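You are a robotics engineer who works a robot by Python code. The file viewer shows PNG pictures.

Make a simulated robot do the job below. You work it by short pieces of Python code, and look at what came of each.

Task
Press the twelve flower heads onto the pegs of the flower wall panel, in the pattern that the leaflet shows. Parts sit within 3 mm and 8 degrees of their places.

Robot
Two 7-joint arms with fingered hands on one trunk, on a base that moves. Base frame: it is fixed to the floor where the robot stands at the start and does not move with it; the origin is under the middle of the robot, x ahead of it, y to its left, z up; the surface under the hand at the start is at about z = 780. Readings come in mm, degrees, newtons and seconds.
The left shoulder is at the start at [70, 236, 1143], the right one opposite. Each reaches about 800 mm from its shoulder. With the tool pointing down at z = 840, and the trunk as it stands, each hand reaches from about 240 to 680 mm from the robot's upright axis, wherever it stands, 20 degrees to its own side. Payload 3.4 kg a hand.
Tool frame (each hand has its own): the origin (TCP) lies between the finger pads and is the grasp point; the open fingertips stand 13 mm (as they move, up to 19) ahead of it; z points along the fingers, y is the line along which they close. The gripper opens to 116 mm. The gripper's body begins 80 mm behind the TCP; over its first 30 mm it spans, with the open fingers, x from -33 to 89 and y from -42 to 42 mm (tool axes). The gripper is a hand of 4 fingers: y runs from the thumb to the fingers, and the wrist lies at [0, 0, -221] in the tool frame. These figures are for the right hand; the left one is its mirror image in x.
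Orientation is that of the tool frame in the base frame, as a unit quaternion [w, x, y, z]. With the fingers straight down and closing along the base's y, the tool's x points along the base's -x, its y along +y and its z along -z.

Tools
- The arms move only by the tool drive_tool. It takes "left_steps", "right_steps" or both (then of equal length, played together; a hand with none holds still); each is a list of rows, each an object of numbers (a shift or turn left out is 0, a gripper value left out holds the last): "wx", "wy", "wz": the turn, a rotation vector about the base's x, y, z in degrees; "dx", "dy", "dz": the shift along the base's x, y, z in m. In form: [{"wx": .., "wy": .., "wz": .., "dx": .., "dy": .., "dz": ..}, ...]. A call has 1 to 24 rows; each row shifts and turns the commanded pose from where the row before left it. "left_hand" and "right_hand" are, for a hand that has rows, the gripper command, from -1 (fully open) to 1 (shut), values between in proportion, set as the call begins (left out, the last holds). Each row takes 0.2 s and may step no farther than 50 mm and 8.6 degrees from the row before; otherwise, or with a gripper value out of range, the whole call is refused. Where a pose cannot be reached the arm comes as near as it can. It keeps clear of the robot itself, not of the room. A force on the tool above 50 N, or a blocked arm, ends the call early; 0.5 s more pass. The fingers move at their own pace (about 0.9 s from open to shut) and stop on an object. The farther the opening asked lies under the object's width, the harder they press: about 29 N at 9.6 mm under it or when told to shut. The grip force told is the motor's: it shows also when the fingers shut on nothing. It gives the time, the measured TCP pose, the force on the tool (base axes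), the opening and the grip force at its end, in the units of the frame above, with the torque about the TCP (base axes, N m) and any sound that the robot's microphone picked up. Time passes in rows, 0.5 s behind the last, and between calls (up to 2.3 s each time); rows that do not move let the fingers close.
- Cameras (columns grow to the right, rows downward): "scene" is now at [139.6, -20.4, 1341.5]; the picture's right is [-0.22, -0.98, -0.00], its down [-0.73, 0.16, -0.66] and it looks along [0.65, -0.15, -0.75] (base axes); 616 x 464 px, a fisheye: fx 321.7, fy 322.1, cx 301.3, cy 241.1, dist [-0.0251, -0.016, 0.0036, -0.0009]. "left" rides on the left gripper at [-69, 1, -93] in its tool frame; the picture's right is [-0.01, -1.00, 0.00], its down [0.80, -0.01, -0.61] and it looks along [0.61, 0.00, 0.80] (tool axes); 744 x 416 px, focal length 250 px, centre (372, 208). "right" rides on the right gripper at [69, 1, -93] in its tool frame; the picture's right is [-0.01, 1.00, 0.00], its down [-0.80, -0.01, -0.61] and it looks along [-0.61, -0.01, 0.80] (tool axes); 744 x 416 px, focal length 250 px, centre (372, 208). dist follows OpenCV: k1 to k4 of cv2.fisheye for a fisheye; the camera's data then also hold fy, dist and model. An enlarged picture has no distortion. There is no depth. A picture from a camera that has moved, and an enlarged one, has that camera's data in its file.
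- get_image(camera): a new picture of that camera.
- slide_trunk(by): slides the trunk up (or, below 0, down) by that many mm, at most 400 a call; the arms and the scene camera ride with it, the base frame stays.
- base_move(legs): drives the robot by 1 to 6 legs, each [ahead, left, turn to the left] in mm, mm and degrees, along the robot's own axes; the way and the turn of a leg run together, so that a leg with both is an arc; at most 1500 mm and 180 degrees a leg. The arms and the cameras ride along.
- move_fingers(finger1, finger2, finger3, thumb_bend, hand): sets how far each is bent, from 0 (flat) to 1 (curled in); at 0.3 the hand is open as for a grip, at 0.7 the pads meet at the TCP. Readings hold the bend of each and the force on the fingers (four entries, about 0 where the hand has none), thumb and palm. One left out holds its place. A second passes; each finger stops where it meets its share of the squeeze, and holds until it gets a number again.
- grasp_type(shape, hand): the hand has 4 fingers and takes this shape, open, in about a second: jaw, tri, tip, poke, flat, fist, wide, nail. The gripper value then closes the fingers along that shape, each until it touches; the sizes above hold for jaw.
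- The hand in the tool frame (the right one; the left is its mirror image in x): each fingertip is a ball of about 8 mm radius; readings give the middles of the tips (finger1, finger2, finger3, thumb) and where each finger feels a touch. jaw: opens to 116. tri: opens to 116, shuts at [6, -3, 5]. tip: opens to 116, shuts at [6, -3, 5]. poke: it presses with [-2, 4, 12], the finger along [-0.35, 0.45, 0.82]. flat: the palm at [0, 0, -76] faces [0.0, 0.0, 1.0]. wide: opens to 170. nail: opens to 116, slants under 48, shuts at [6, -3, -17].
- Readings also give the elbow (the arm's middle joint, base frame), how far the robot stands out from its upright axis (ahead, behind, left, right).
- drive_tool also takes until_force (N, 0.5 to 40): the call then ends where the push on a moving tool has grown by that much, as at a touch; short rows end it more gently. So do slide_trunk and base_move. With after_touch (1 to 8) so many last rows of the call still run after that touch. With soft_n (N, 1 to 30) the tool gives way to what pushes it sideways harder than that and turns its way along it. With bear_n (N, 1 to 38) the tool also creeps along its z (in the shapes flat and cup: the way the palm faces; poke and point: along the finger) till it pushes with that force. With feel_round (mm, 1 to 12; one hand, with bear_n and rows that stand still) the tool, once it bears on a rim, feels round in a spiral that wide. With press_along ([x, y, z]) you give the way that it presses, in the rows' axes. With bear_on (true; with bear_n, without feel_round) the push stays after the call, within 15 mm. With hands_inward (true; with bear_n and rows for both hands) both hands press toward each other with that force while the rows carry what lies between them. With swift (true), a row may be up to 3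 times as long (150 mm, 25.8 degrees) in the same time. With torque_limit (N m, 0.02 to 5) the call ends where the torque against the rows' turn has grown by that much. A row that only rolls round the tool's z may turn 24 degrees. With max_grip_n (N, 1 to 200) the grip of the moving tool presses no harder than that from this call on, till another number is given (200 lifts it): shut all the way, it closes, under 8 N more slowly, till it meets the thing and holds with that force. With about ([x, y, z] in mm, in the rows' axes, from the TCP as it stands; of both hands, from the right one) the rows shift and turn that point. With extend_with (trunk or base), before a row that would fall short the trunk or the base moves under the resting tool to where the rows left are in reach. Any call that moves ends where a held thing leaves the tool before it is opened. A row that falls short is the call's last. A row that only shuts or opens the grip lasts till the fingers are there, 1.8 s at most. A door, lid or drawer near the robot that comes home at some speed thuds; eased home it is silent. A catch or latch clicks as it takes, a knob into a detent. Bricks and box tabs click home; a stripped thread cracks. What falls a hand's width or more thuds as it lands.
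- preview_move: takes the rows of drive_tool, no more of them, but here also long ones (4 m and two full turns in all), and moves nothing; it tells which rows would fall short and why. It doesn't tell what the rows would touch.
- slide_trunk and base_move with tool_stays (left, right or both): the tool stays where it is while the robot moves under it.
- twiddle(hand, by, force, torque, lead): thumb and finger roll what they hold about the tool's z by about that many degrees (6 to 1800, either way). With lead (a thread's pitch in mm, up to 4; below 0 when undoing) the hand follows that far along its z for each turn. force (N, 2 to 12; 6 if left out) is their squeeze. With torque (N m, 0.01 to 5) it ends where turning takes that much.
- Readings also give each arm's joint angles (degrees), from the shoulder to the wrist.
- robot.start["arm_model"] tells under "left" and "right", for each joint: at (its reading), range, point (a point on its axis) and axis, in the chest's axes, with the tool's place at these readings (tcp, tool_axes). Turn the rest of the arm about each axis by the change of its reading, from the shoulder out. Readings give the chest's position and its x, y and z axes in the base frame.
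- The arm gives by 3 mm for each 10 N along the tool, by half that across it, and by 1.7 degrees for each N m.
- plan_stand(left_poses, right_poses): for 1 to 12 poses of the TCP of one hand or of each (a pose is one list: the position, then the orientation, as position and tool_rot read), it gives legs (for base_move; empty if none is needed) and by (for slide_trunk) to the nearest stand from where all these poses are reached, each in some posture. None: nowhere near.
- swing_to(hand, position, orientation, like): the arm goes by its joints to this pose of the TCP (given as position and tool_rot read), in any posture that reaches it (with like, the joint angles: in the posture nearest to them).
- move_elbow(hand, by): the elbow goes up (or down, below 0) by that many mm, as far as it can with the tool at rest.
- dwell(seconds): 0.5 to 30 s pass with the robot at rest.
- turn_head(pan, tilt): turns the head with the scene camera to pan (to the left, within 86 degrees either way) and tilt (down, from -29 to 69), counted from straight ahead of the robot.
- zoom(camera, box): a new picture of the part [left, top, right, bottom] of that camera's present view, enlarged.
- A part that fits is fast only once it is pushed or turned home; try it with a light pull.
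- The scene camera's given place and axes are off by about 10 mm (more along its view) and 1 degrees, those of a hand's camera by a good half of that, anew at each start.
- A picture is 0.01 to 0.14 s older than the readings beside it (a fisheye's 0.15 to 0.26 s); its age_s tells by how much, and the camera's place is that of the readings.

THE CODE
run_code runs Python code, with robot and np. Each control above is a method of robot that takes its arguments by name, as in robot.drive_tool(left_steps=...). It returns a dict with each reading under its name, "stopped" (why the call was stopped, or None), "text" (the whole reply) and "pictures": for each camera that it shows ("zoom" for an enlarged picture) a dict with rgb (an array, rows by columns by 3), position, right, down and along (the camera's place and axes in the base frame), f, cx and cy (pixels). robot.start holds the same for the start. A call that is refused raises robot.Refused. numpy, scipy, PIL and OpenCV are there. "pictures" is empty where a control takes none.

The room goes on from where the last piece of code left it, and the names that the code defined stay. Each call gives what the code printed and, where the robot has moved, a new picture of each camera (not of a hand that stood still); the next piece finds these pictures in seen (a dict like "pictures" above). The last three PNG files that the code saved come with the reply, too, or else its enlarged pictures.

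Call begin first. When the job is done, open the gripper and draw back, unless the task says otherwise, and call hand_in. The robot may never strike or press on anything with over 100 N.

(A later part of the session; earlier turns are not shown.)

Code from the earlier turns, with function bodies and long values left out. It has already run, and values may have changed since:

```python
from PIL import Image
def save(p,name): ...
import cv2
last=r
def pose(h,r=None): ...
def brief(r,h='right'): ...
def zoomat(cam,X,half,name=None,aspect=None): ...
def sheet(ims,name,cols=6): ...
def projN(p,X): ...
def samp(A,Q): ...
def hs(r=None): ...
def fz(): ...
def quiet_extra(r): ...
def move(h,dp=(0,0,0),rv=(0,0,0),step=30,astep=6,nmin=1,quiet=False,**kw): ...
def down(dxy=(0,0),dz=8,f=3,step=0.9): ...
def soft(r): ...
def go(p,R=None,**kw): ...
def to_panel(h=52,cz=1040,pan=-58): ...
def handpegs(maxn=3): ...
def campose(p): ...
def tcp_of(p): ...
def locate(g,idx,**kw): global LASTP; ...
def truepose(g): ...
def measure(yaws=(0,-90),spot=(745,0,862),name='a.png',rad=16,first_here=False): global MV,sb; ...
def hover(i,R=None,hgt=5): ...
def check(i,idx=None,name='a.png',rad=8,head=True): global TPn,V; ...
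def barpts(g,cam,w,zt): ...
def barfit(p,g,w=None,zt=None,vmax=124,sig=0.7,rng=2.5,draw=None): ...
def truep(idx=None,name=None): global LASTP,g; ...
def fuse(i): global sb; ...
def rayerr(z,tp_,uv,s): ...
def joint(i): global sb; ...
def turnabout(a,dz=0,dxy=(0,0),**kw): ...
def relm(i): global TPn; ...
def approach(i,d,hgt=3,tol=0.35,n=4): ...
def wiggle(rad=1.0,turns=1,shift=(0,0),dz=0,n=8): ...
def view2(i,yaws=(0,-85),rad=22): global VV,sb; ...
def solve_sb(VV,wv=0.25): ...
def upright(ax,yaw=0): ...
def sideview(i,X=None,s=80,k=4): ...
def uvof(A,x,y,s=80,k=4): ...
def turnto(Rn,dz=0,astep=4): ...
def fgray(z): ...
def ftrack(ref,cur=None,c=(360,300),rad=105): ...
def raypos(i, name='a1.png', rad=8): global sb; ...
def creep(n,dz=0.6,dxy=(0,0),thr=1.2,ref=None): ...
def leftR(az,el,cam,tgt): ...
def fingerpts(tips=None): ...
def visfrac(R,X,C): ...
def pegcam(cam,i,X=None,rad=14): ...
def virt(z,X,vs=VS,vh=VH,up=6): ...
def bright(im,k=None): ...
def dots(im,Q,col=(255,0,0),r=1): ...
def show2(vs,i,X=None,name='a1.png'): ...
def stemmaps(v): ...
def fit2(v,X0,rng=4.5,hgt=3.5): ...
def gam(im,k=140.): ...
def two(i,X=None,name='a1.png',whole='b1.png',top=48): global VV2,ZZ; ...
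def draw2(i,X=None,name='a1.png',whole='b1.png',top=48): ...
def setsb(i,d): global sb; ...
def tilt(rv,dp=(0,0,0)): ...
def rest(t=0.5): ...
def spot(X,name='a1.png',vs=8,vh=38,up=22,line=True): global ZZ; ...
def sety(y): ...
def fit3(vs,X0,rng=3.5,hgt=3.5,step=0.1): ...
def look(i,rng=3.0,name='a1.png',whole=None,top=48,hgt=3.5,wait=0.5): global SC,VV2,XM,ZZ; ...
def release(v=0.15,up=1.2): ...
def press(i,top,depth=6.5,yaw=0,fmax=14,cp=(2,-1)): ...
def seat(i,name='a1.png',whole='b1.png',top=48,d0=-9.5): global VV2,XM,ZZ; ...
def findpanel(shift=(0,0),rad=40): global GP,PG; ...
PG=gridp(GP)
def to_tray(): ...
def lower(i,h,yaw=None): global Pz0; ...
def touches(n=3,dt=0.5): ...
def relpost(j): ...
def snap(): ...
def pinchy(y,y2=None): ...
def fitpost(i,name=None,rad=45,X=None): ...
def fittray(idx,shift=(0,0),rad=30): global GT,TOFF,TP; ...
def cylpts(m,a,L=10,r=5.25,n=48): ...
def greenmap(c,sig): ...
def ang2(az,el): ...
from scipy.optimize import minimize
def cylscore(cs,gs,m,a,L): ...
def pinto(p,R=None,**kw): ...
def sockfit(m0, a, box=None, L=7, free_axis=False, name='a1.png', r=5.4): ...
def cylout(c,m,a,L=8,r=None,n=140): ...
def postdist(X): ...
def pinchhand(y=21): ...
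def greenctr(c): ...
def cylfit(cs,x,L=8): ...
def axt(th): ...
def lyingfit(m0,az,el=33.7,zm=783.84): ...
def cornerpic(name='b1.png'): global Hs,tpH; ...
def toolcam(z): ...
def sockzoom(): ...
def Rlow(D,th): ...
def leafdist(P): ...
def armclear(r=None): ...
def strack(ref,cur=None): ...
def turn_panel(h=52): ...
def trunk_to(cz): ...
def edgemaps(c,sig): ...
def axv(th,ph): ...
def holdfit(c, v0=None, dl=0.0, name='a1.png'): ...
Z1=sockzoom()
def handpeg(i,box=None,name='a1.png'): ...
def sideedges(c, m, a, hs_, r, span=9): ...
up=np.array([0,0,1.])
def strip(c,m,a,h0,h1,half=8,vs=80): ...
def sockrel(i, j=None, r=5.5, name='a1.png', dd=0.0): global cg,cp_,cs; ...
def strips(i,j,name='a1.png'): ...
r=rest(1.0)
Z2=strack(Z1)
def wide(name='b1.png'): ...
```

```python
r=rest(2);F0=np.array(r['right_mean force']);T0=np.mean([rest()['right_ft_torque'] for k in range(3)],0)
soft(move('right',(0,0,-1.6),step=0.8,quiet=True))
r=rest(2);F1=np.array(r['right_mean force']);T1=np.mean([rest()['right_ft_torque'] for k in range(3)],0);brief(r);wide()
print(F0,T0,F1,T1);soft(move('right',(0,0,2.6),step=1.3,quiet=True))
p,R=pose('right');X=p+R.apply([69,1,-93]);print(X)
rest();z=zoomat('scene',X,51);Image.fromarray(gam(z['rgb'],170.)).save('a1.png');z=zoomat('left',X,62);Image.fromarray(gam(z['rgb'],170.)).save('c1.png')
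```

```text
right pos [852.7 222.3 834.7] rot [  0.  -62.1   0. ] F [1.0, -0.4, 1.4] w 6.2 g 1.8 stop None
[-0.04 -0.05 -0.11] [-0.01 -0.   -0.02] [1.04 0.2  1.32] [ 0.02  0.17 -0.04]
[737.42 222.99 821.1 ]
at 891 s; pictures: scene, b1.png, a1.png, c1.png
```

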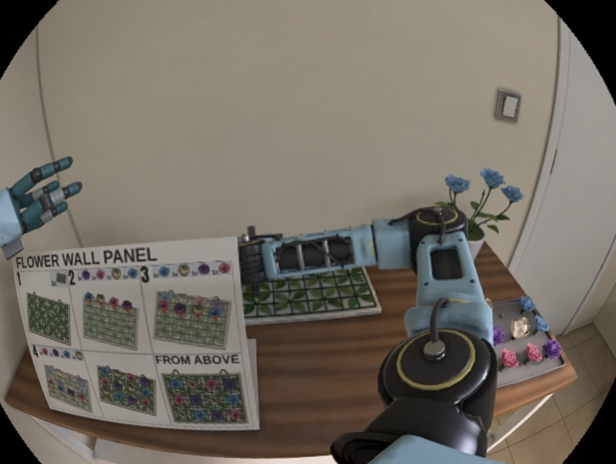

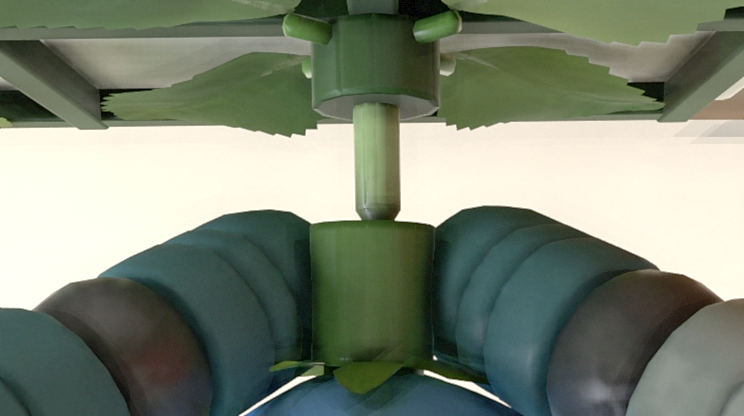

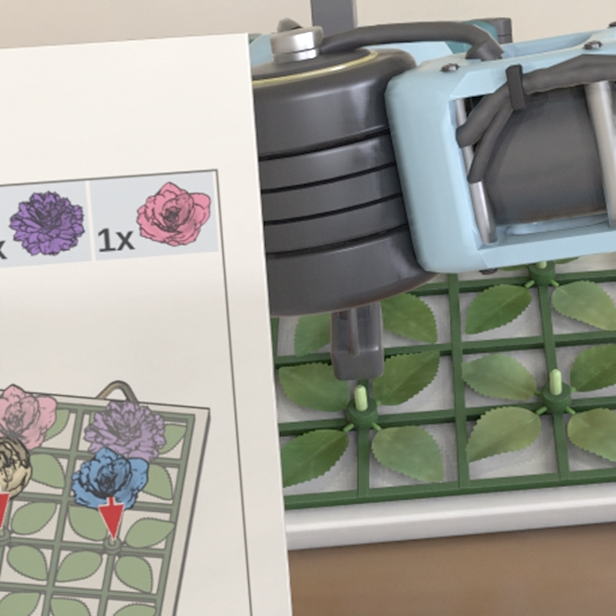

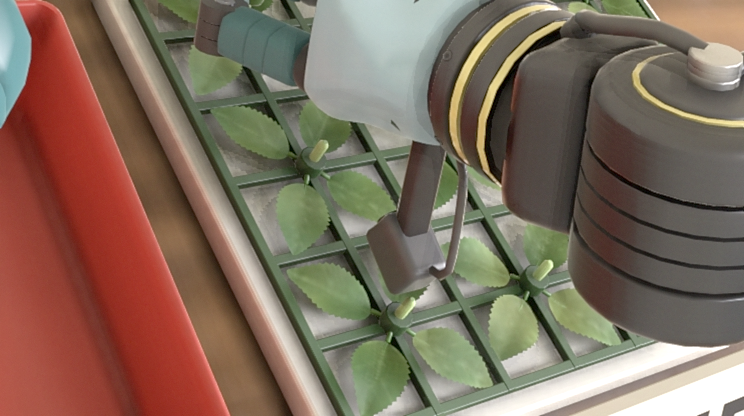

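```python
soft(move('right',(0,0,4),step=2,quiet=True))
def hold2(c,v0=None,name='a1.png'):
    # like holdfit, with the depth dl free: v = h0,y,theta,roll,dl
    def geo(v):
        a=axv(v[2],v[3]);w=np.array([np.cos(np.radians(v[2])),0,-np.sin(np.radians(v[2]))]);return np.array([18.7,v[1],4.6])+v[4]*w-v[0]*a,a
    def sc(v,G):
        m,a=geo(v);Q,N=cylout(c,m,a,1.5,r=5.53);q=Q[None]-.5;d=samp(G[0],q)*N[None,:,0,None]+samp(G[1],q)*N[None,:,1,None];return np.tanh(np.linalg.norm(d,axis=-1)/0.5).mean()
    v=np.array(v0,float)
    for sig in (3,1.5,1.0):
        G=edgemaps(c,sig);o=minimize(lambda u:-sc(u,G),v,method='Nelder-Mead',options=dict(initial_simplex=v+np.vstack([np.zeros(5),np.diag([.2,.2,4,2,1.5])])*sig/3,xatol=.01,fatol=1e-4));v=o.x
    m,a=geo(v);im=gam(c['rgb'],110.);im=cv2.resize(im[60:400,200:544],None,fx=2.5,fy=2.5,interpolation=cv2.INTER_CUBIC);dots(im,(cylout(c,m,a,12,r=5.53)[0][::2]-[200,60])*2.5);Image.fromarray(im).save(name)
    print('   hold h0 %.2f y %.2f theta %.1f roll %.1f dl %.2f'%tuple(v),'score %.2f'%-o.fun,'mouth',m.round(2));return v,m,a
rest();Z1=sockzoom();HV2,m_,a_=hold2(Z1,[5.7,-0.15,65,-0.8,5.7])
turnto(Rlow(-8,61.5),astep=2);armclear();rest();brief(last);Z2=strack(Z1);strips(0,1,name='b1.png')
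p,R=pose('right');X=p+R.apply([69,1,-93]);z=zoomat('scene',X,51);Image.fromarray(gam(z['rgb'],170.)).save('c1.png')
```

```text
hold h0 5.46 y -0.37 theta 65.1 roll -1.4 dl 5.75 score 0.94 mouth [26.07 -0.24  1.69]
   elbow [ 581.5  -42.5 1008.3] wrist [661. 248. 948.] forearm-leaflet 90 joints [66.6, 77.2, -79.6, 106.0, 19.2, -83.3, 8.5]
right pos [854.1 221.1 843. ] rot [ -4.21 -61.51  -7.22] F [-0.2, 0.4, 0.2] w 6.0 g 1.7 stop None
   socket shift px [-1  1] cc 0.95 ff [1.6, 0.0, 0.1, 0.1, 1.6, 0.0]
X-peg [-0.9   0.25  5.94] dist [np.float64(123.71), np.float64(90.62), np.float64(91.55)] cam [752.94 237.09 829.87]
at 895 s; pictures: scene, right, a1.png, b1.png, c1.png
```

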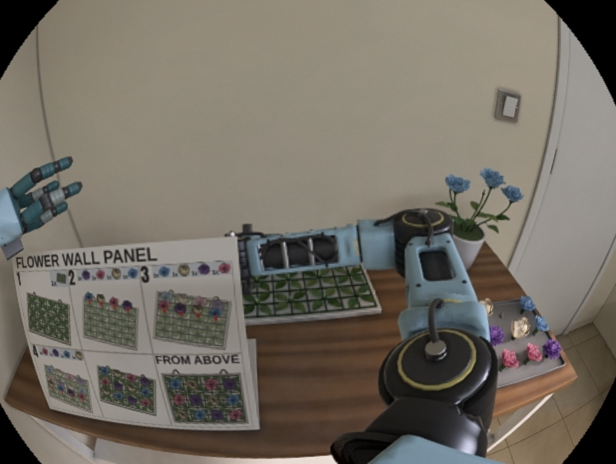

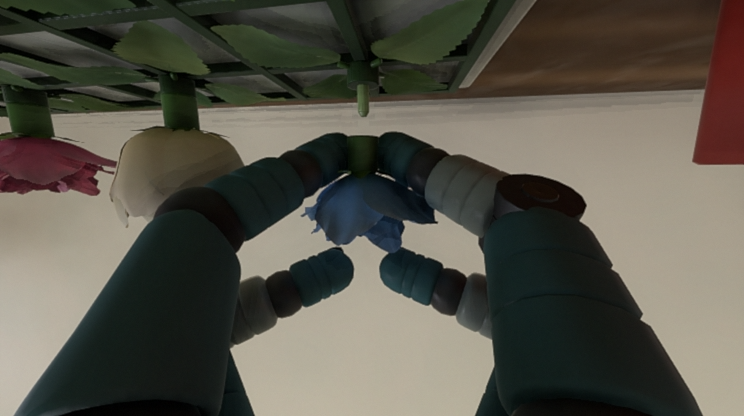

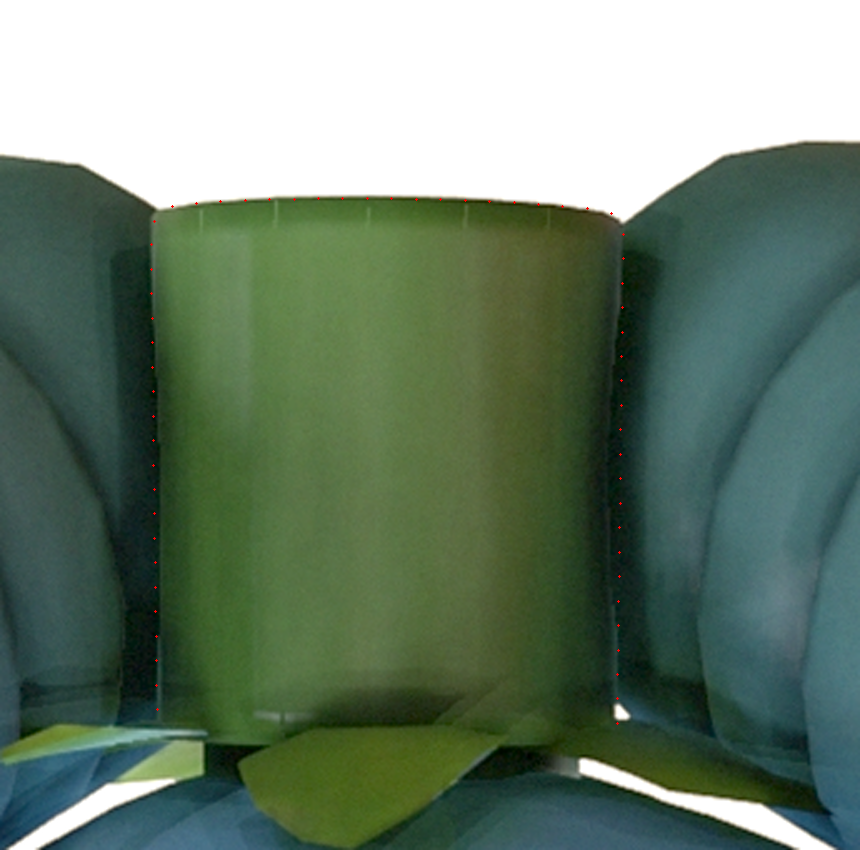

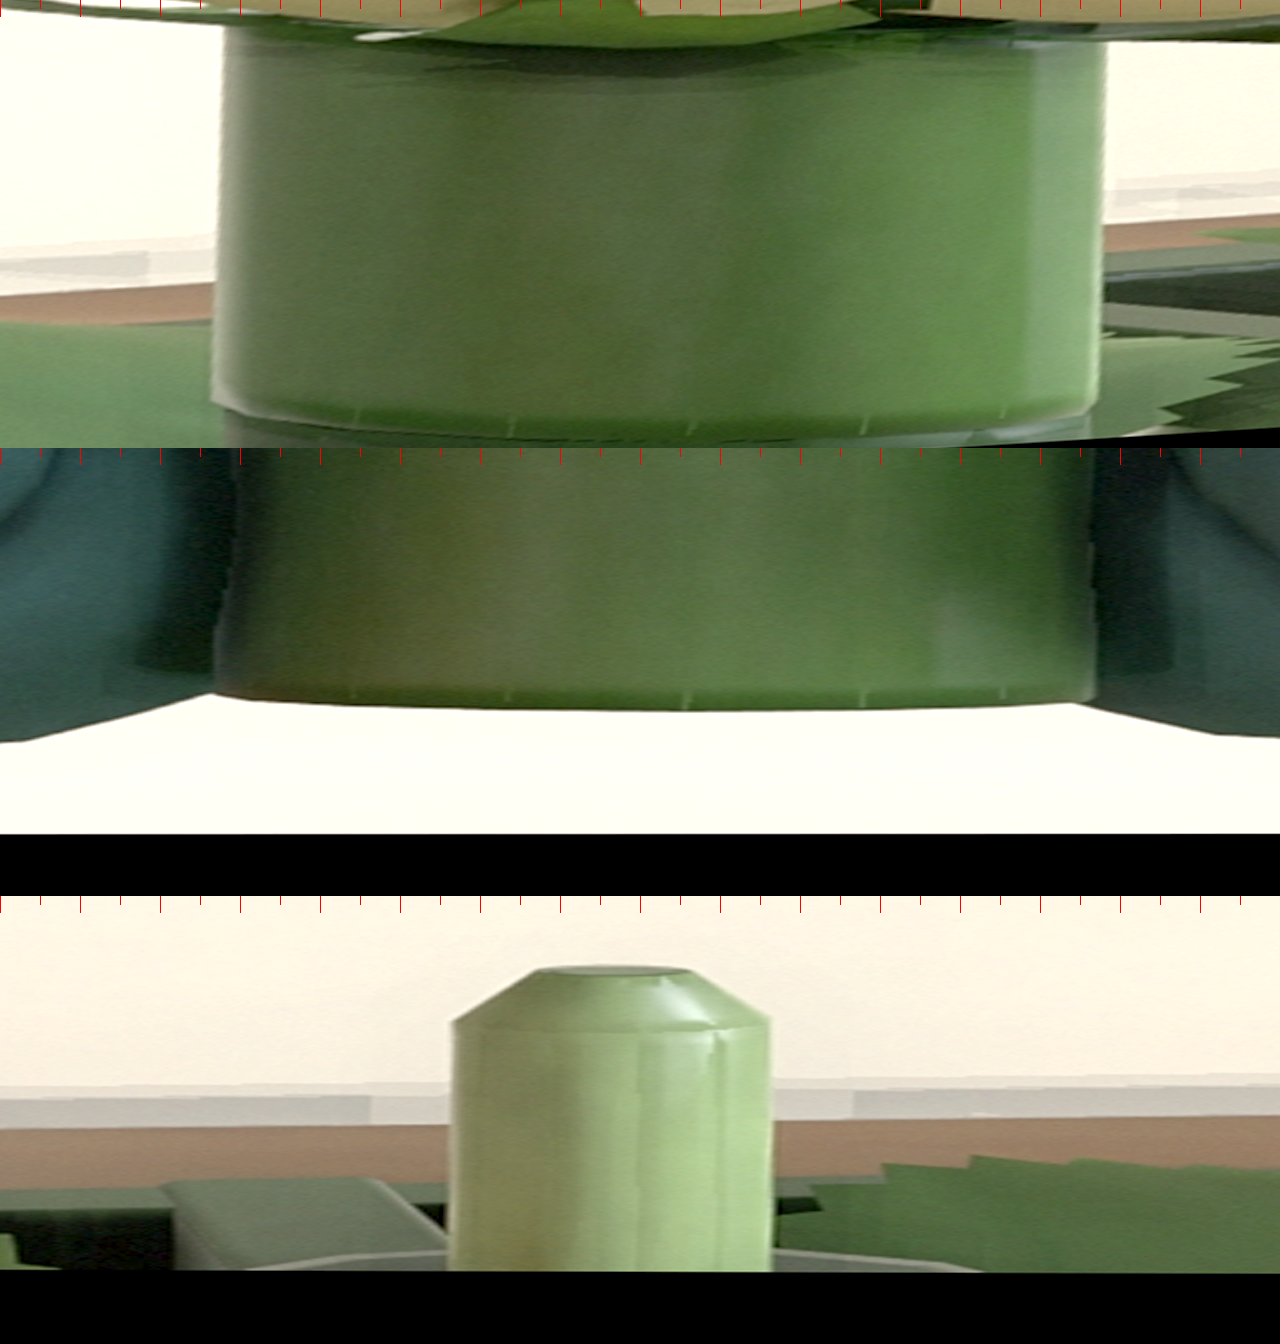

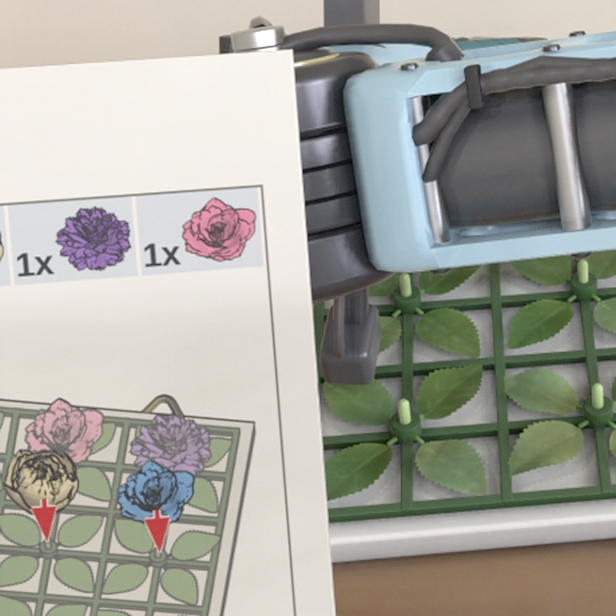

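```python
sb=m_;sa=a_
r=down((-0.2,0.5),5.4,f=3);rest();Z2=strack(Z1);strips(0,1)
```

```text
right pos [853.4 221.7 836.7] rot [ -4.33 -61.51  -7.22] F [0.4, 0.3, -0.2] w 6.0 g 1.9 stop None
[]
w 6.0 g 1.9 ff [1.6, 0.1, 0.0, 0.0, 1.6, 0.1] tips [[19.4, 9.9, 4.0], [-19.1, 12.9, -20.3], [-19.2, -13.0, -21.0], [17.5, -10.9, 5.1]] touch [[19.4, 4.3, 1.9], None, None, [19.2, -5.0, 1.5]]
   socket shift px [-1  1] cc 0.95 ff [1.7, 0.0, 0.1, 0.0, 1.6, 0.0]
X-peg [-2.04  0.46  1.06] dist [np.float64(124.85), np.float64(90.71), np.float64(92.8)] cam [751.74 237.48 824.78]
at 898 s; pictures: scene, right, a1.png
```

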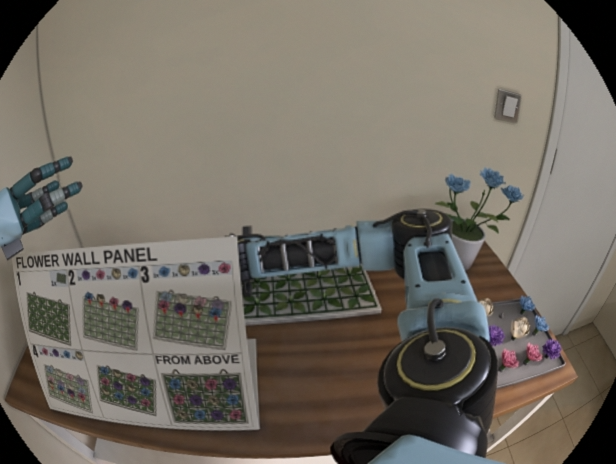

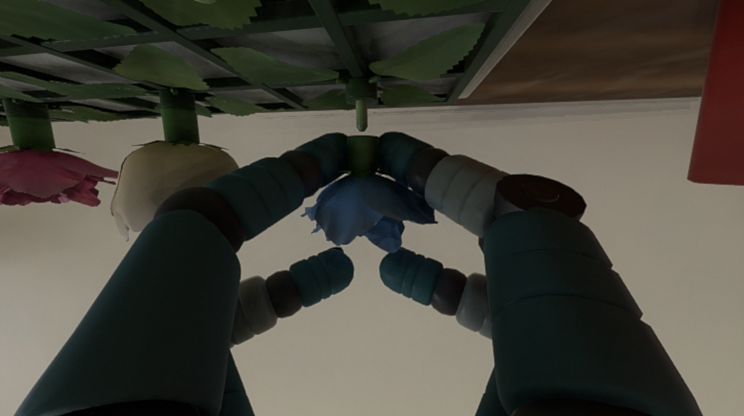

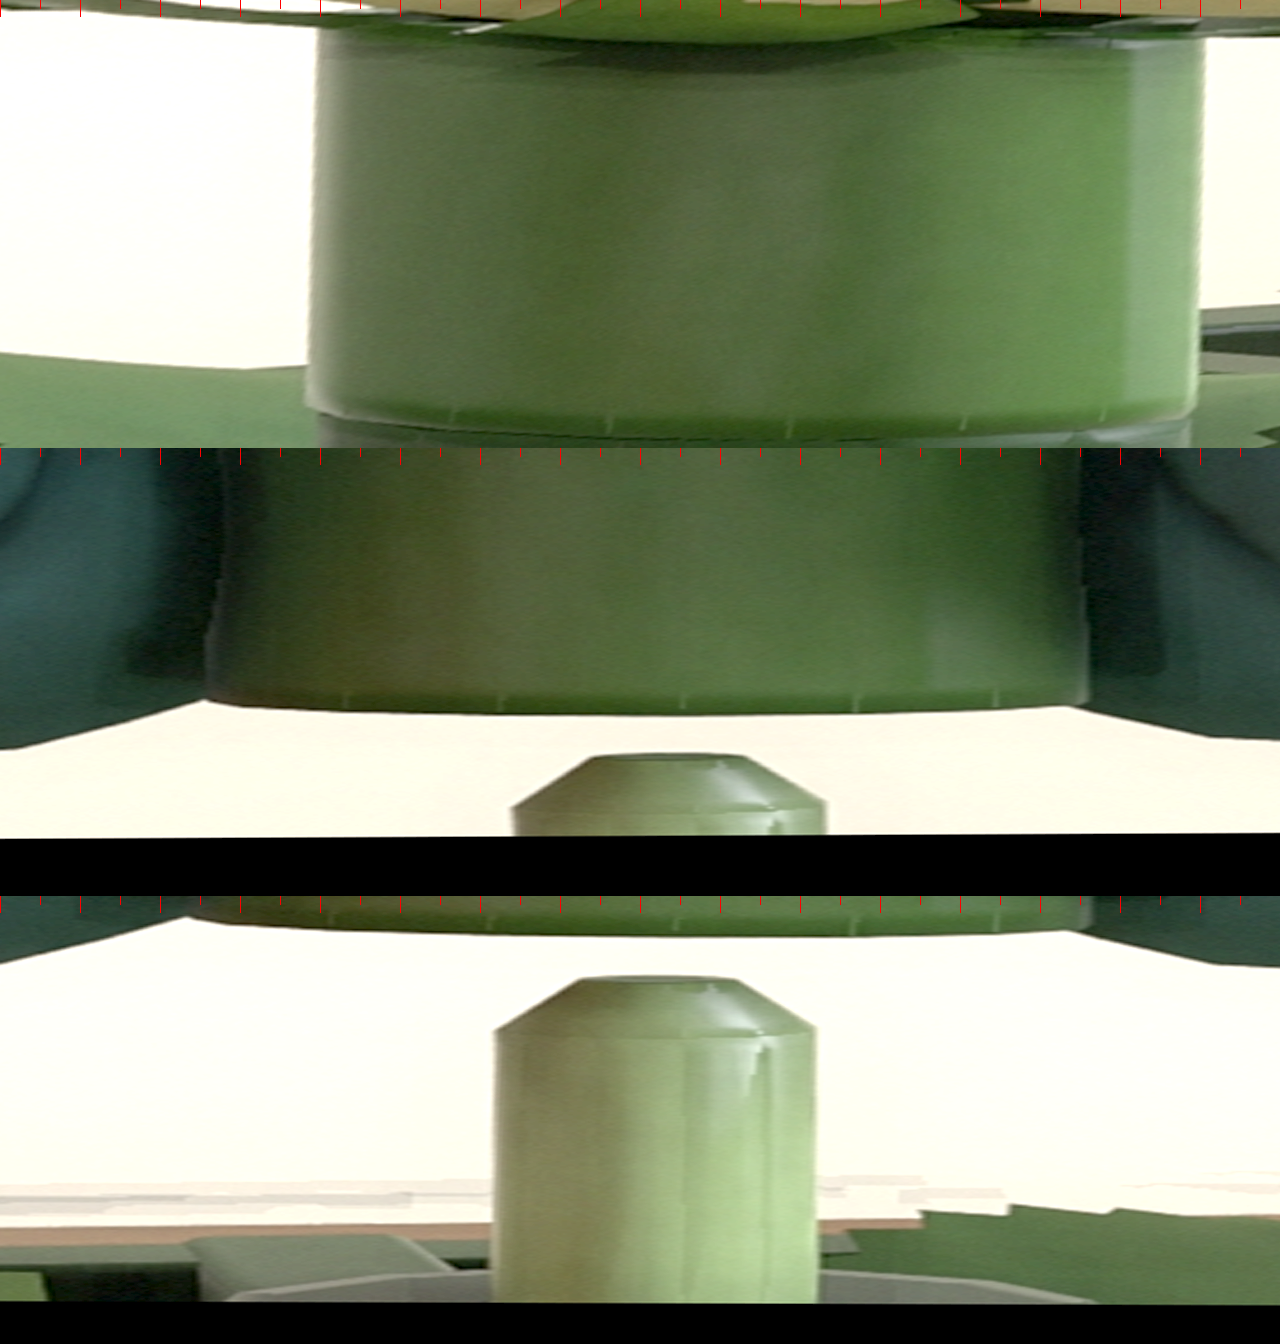

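```python
r=down((0,-0.2),4.0,f=3,step=0.8);r=rest(1.0);print(r['right_mean force'],r['right_ft_torque']);Z2=strack(Z1);wide()
```

```text
right pos [851.4 221.3 832.3] rot [ -4.33 -61.51  -7.34] F [0.6, -0.5, 2.7] w 5.9 g 1.7 stop None
[]
w 5.9 g 1.7 ff [1.9, 0.0, 0.0, 0.0, 1.8, 0.0] tips [[19.4, 9.9, 4.0], [-19.1, 12.9, -20.3], [-19.2, -13.0, -21.0], [17.5, -10.9, 5.1]] touch [[19.8, 3.9, 2.3], None, None, [19.3, -4.6, 2.0]]
[0.86, 0.14, 1.23] [0.0, 0.01, -0.01]
   socket shift px [ 0 11] cc 0.55 ff [1.9, 0.1, 0.0, 0.0, 1.9, 0.1]
at 900 s; pictures: scene, right, b1.png
```

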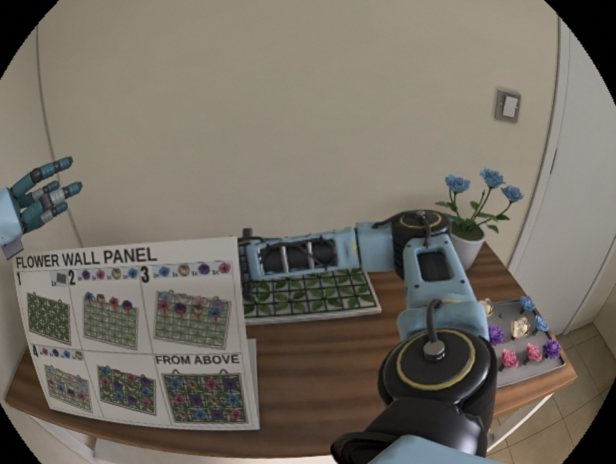

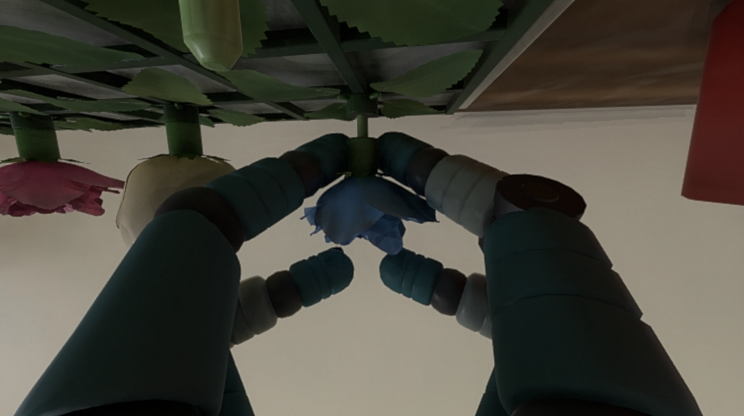

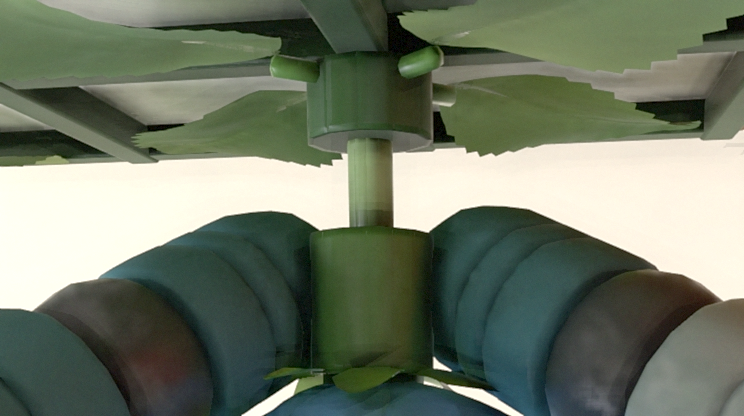

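```python
r=down((0.8,0),3.0,f=3.5,step=0.75);r=rest(1.0);print(r['right_mean force'],r['right_ft_torque']);Z2=strack(Z1);wide()
```

```text
right pos [853.2 219.8 830.6] rot [ -4.21 -61.51  -7.22] F [1.4, 0.7, 2.2] w 5.6 g 1.3 stop None
[]
w 5.6 g 1.3 ff [2.0, 0.0, 0.1, 0.0, 1.1, 0.0] tips [[19.4, 9.9, 4.0], [-19.1, 12.9, -20.3], [-19.2, -13.0, -21.0], [18.0, -10.3, 4.8]] touch [[20.2, 4.2, 0.8], None, None, [19.9, -4.4, 1.8]]
[0.51, 0.4, 0.53] [0.01, 0.0, -0.02]
   socket shift px [182 -30] cc 0.24 ff [0.2, 0.0, 0.0, 0.0, 0.3, 0.0]
at 903 s; pictures: scene, right, b1.png
```

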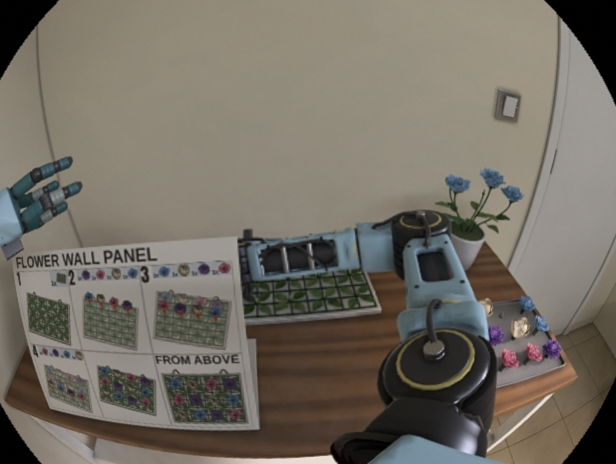

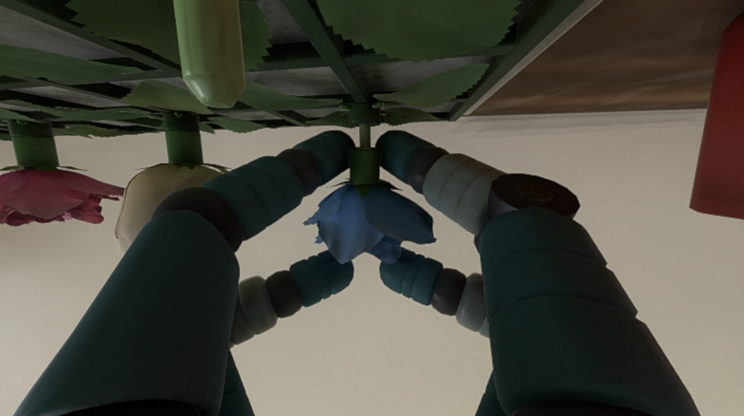

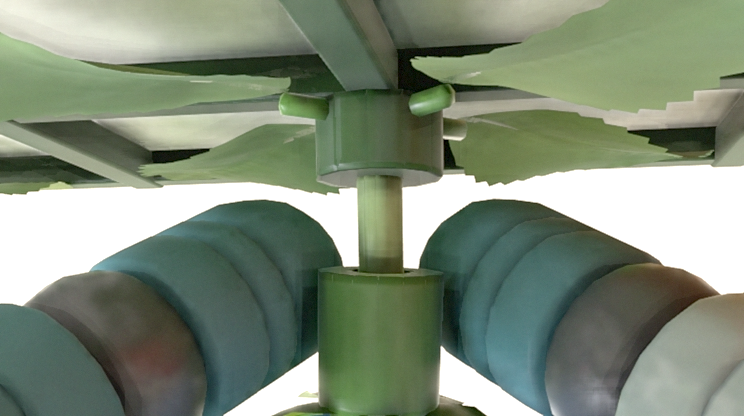

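```python
hs();z=robot.zoom(camera='right',box=[240,120,500,290])['pictures']['zoom'];Image.fromarray(cv2.resize(gam(z['rgb'],130.),None,fx=1.6,fy=1.6)).save('a1.png')
Zc=toolcam(robot.zoom(camera='right',box=[304,120,428,189.3])['pictures']['zoom']);Image.fromarray(cv2.resize(gam(Zc['rgb'],110.),None,fx=1.8,fy=1.8,interpolation=cv2.INTER_CUBIC)).save('b1.png')
ZL=pegcam('left',0);v=virt(ZL,PG[0],vs=12,vh=40,up=18);im=gam(v['rgb'],150.);dots(im,projN(v,PG[0]+np.arange(0,40,3)[:,None]*up),(255,0,0));Image.fromarray(im).save('c1.png')
```

```text
w 7.3 g 0.0 ff [0.2, 0.0, 0.0, 0.0, 0.3, 0.0] tips [[19.0, 10.7, 5.3], [-19.1, 12.9, -20.3], [-19.2, -13.0, -21.0], [18.9, -10.8, 4.2]] touch None
   left shift [-0.7  2.7] n 1 of 1 sd [0. 0.]
at 903 s; pictures: a1.png, b1.png, c1.png
```

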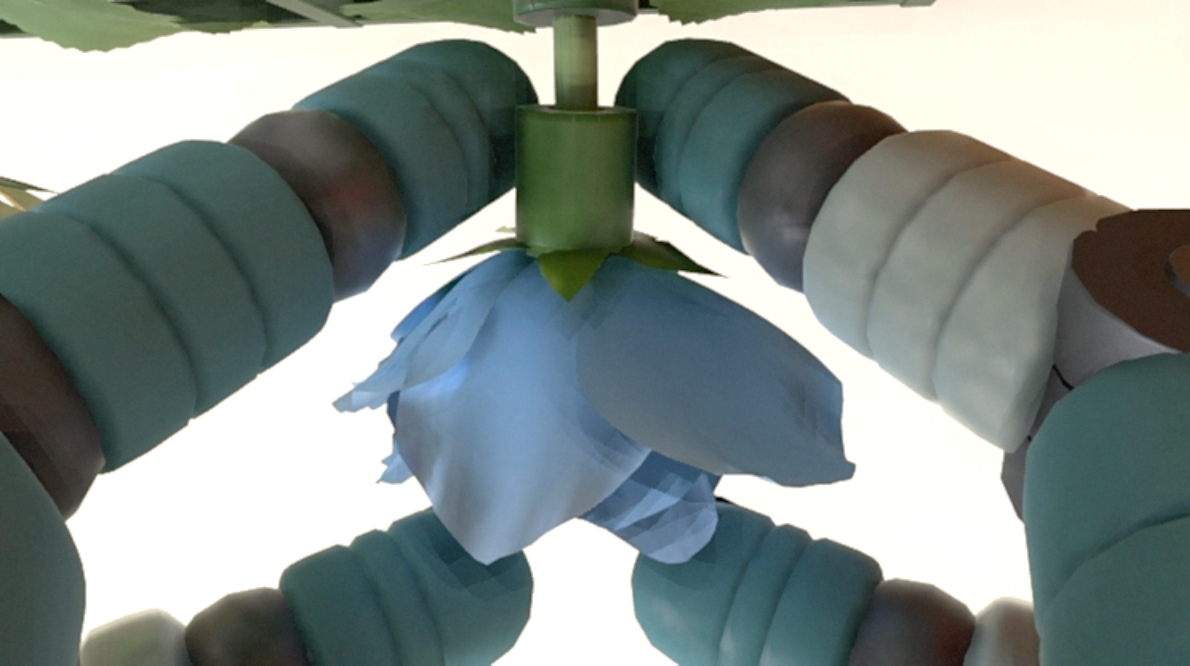

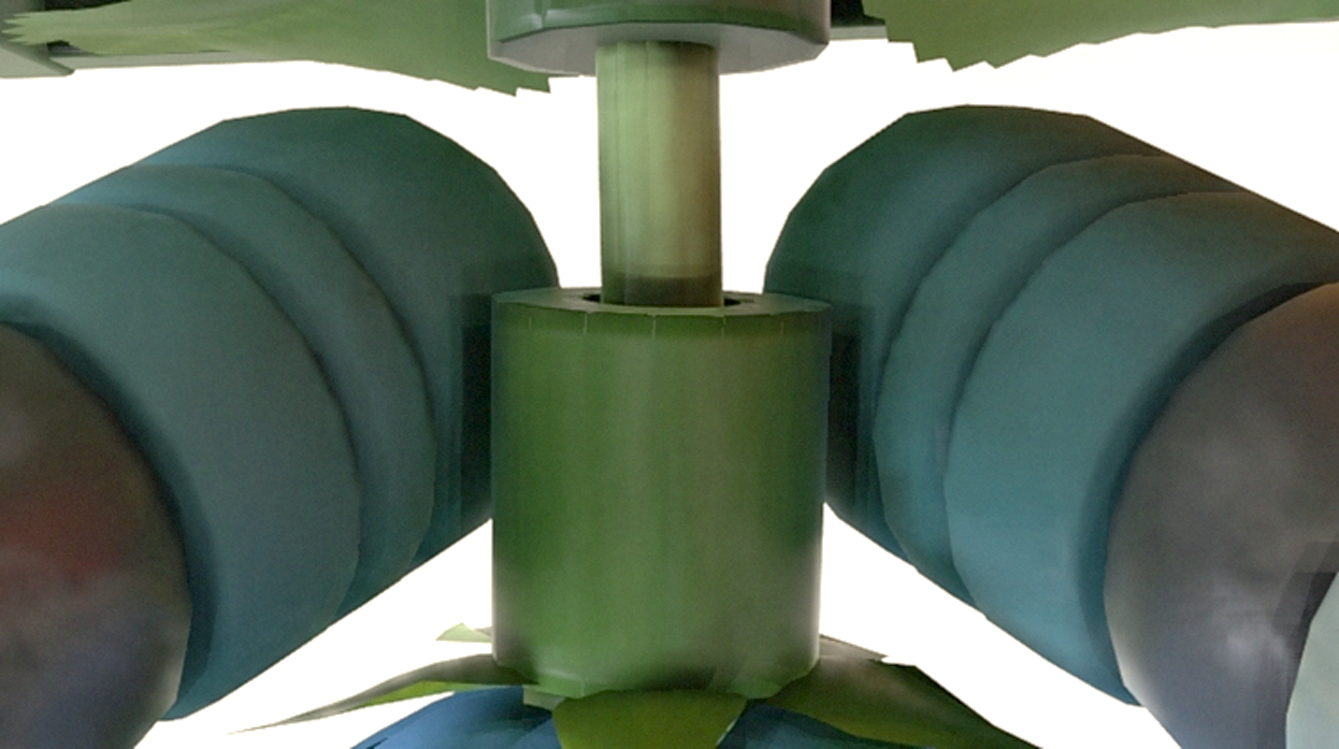

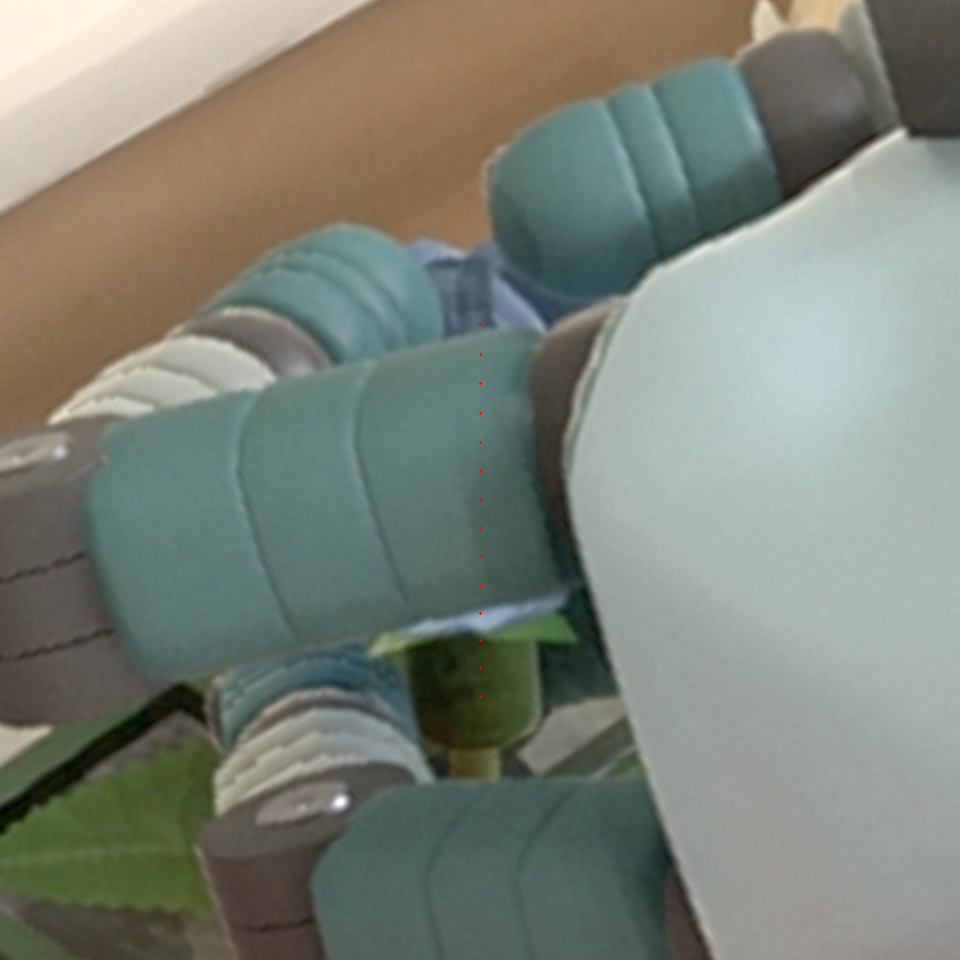

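```python
def wide2(name='b1.png'):
    z=robot.zoom(camera='right',box=[230,95,510,290])['pictures']['zoom'];im=gam(z['rgb'],130.)
    if name:Image.fromarray(im).save(name)
    return im
ims=[wide2(None)]
for k in range(3):
    soft(move('right',(0,0,-0.9),quiet=True));f=last['right_finger forces'];print(pose('right')[0],f,last['right_touch'] if 'right_touch' in last else None,last['right_force']);ims.append(wide2(None))
    if f[1]+f[2]>0.35:break
sheet(ims,'a1.png',2)
```

```text
[854.  220.6 830.3] [0.2, 0.0, 0.0, 0.0, 0.2, 0.0] None [1.5, -0.8, -0.3]
[853.7 221.2 827.2] [0.3, 0.4, 0.0, 0.0, 0.8, 0.1] [None, [-11.4, 11.2, -20.1], None, [19.2, -5.9, 2.5]] [0.1, -0.4, 0.8]
at 904 s; pictures: scene, a1.png
```

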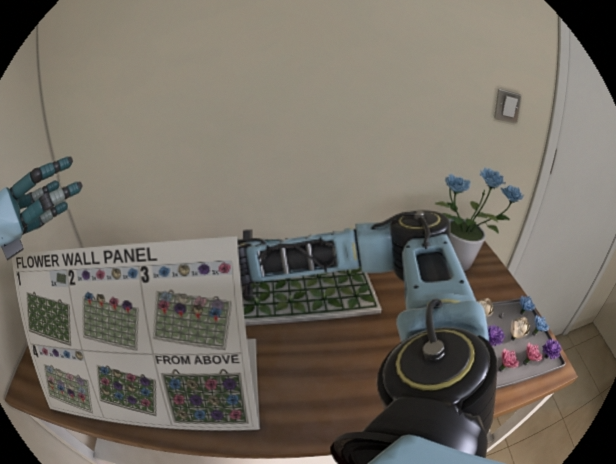

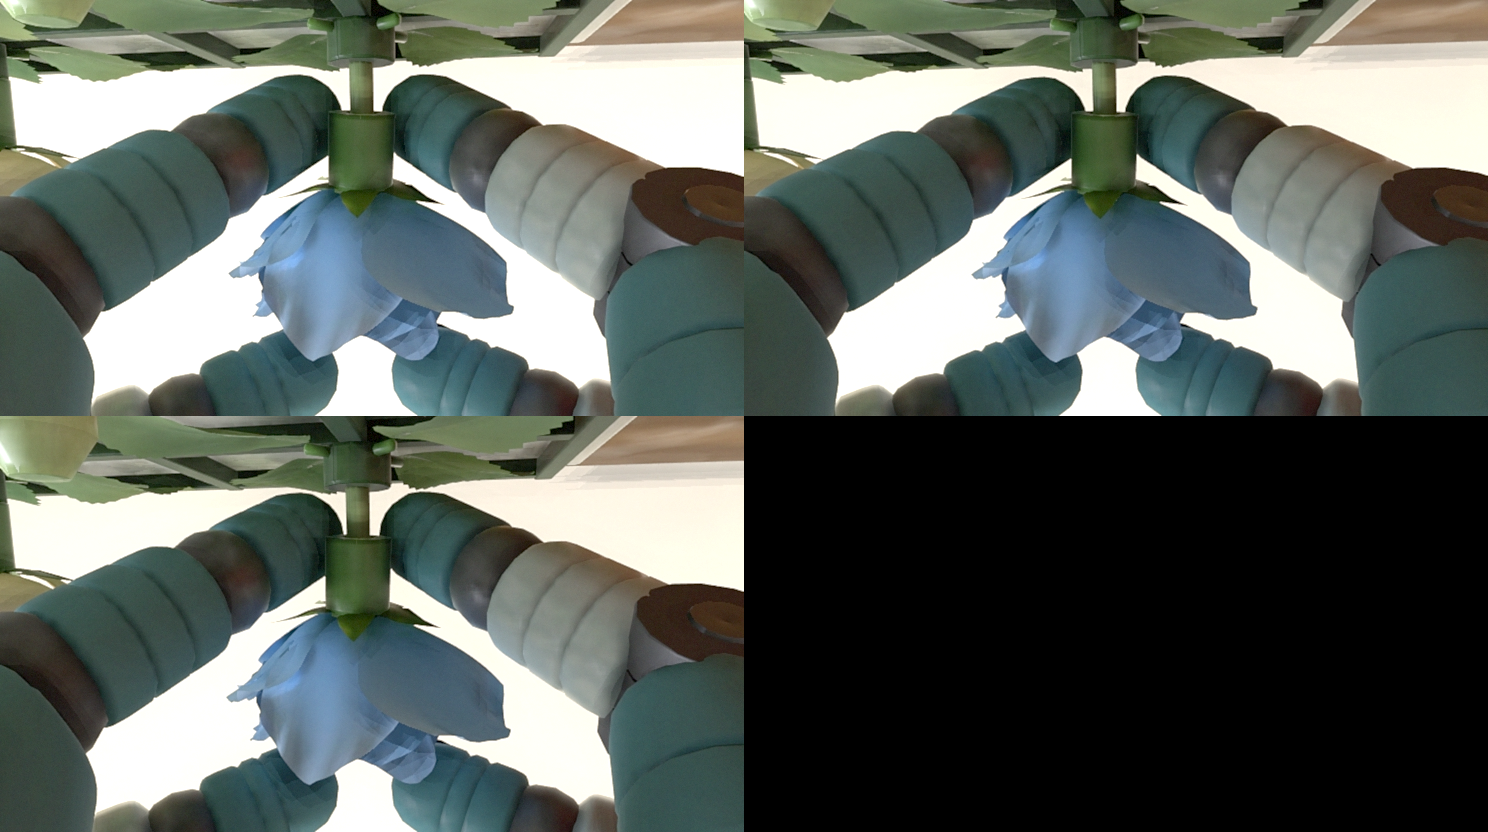

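```python
ims=[]
def st():
    print(pose('right')[0],last['right_finger forces'],last.get('right_touch'),last['right_force'],[l for l in quiet_extra(last)]);ims.append(wide2(None))
soft(move('right',(0,0,-0.9),quiet=True));st()
if last['right_finger forces'][1]+last['right_finger forces'][2]>0.6:
    pinchy(13.5);st()
sheet(ims,'a1.png',2);wide()
```

```text
[853.8 221.1 827.1] [0.2, 0.4, 0.0, 0.0, 1.2, 0.0] [None, [-11.0, 10.9, -19.5], None, [19.2, -5.4, 2.0]] [0.5, -0.6, 0.6] []
at 905 s; pictures: scene, a1.png, b1.png
```

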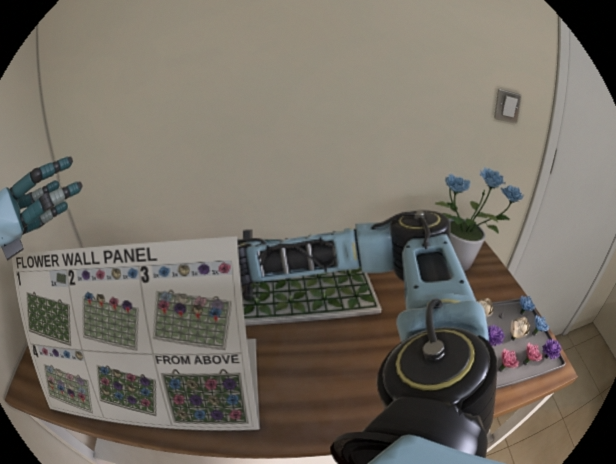

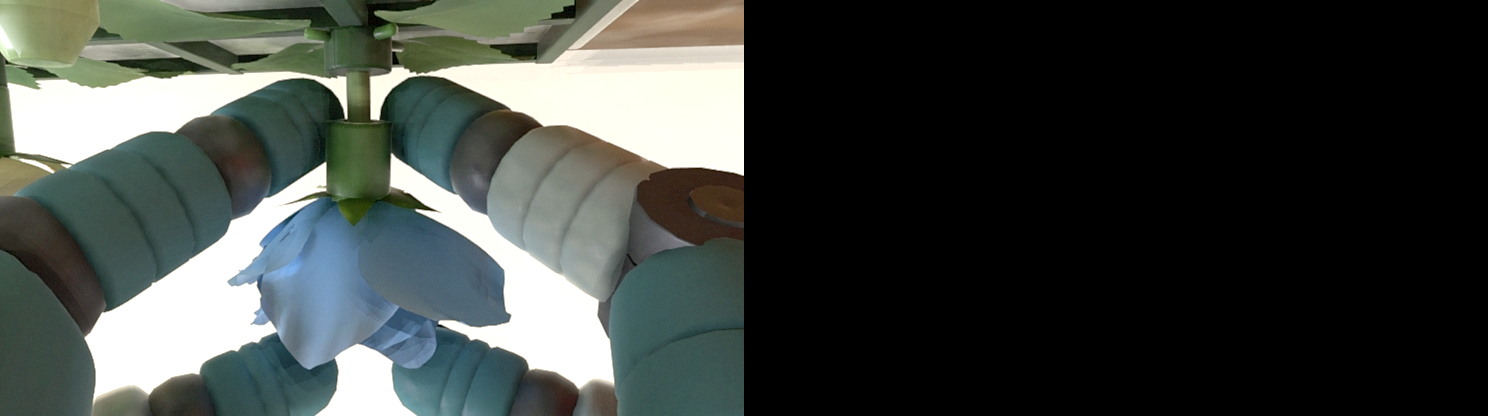

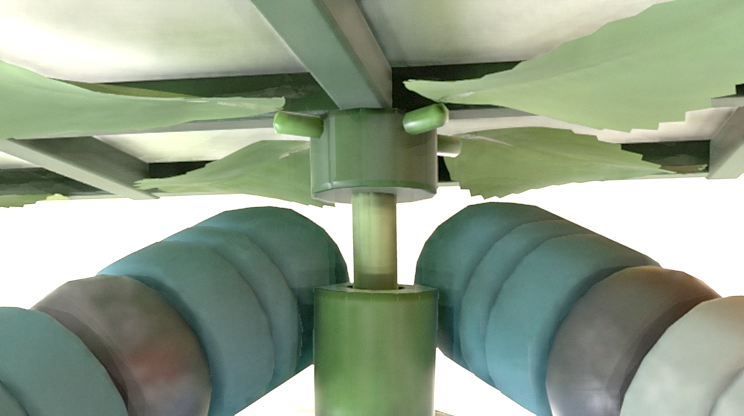

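```python
ims=[]
def st():
    print(pose('right')[0],last['right_finger forces'],last.get('right_touch'),last['right_force'],[l for l in quiet_extra(last)],last['right_fingertips']);ims.append(wide2(None))
soft(move('right',(0,-0.4,-1.2),quiet=True));st();r=rest(1);st();print(r['right_mean force'],r['right_ft_torque'])
sheet(ims,'a1.png',2);wide()
```

```text
[853.3 220.  828. ] [0.7, 0.7, 0.0, 0.1, 2.8, 0.0] [[19.8, 4.5, 2.0], [-12.2, 11.2, -20.2], None, [24.8, -12.0, 15.3]] [0.4, 0.9, 3.6] [] [[19.0, 10.7, 5.3], [-19.1, 12.9, -20.3], [-19.2, -13.0, -21.0], [20.1, -10.8, 6.3]]
[852.7 219.9 827.6] [0.5, 2.0, 0.0, 0.0, 0.1, 0.0] [[18.9, 4.6, 1.5], [-12.5, 9.9, -20.0], None, None] [0.2, 1.1, 2.3] [] [[19.0, 10.7, 5.3], [-19.1, 12.9, -20.3], [-19.2, -13.0, -21.0], [18.6, -10.7, 5.4]]
[0.54, 0.75, 1.91] [0.01, 0.04, 0.01]
at 906 s; pictures: scene, a1.png, b1.png
```

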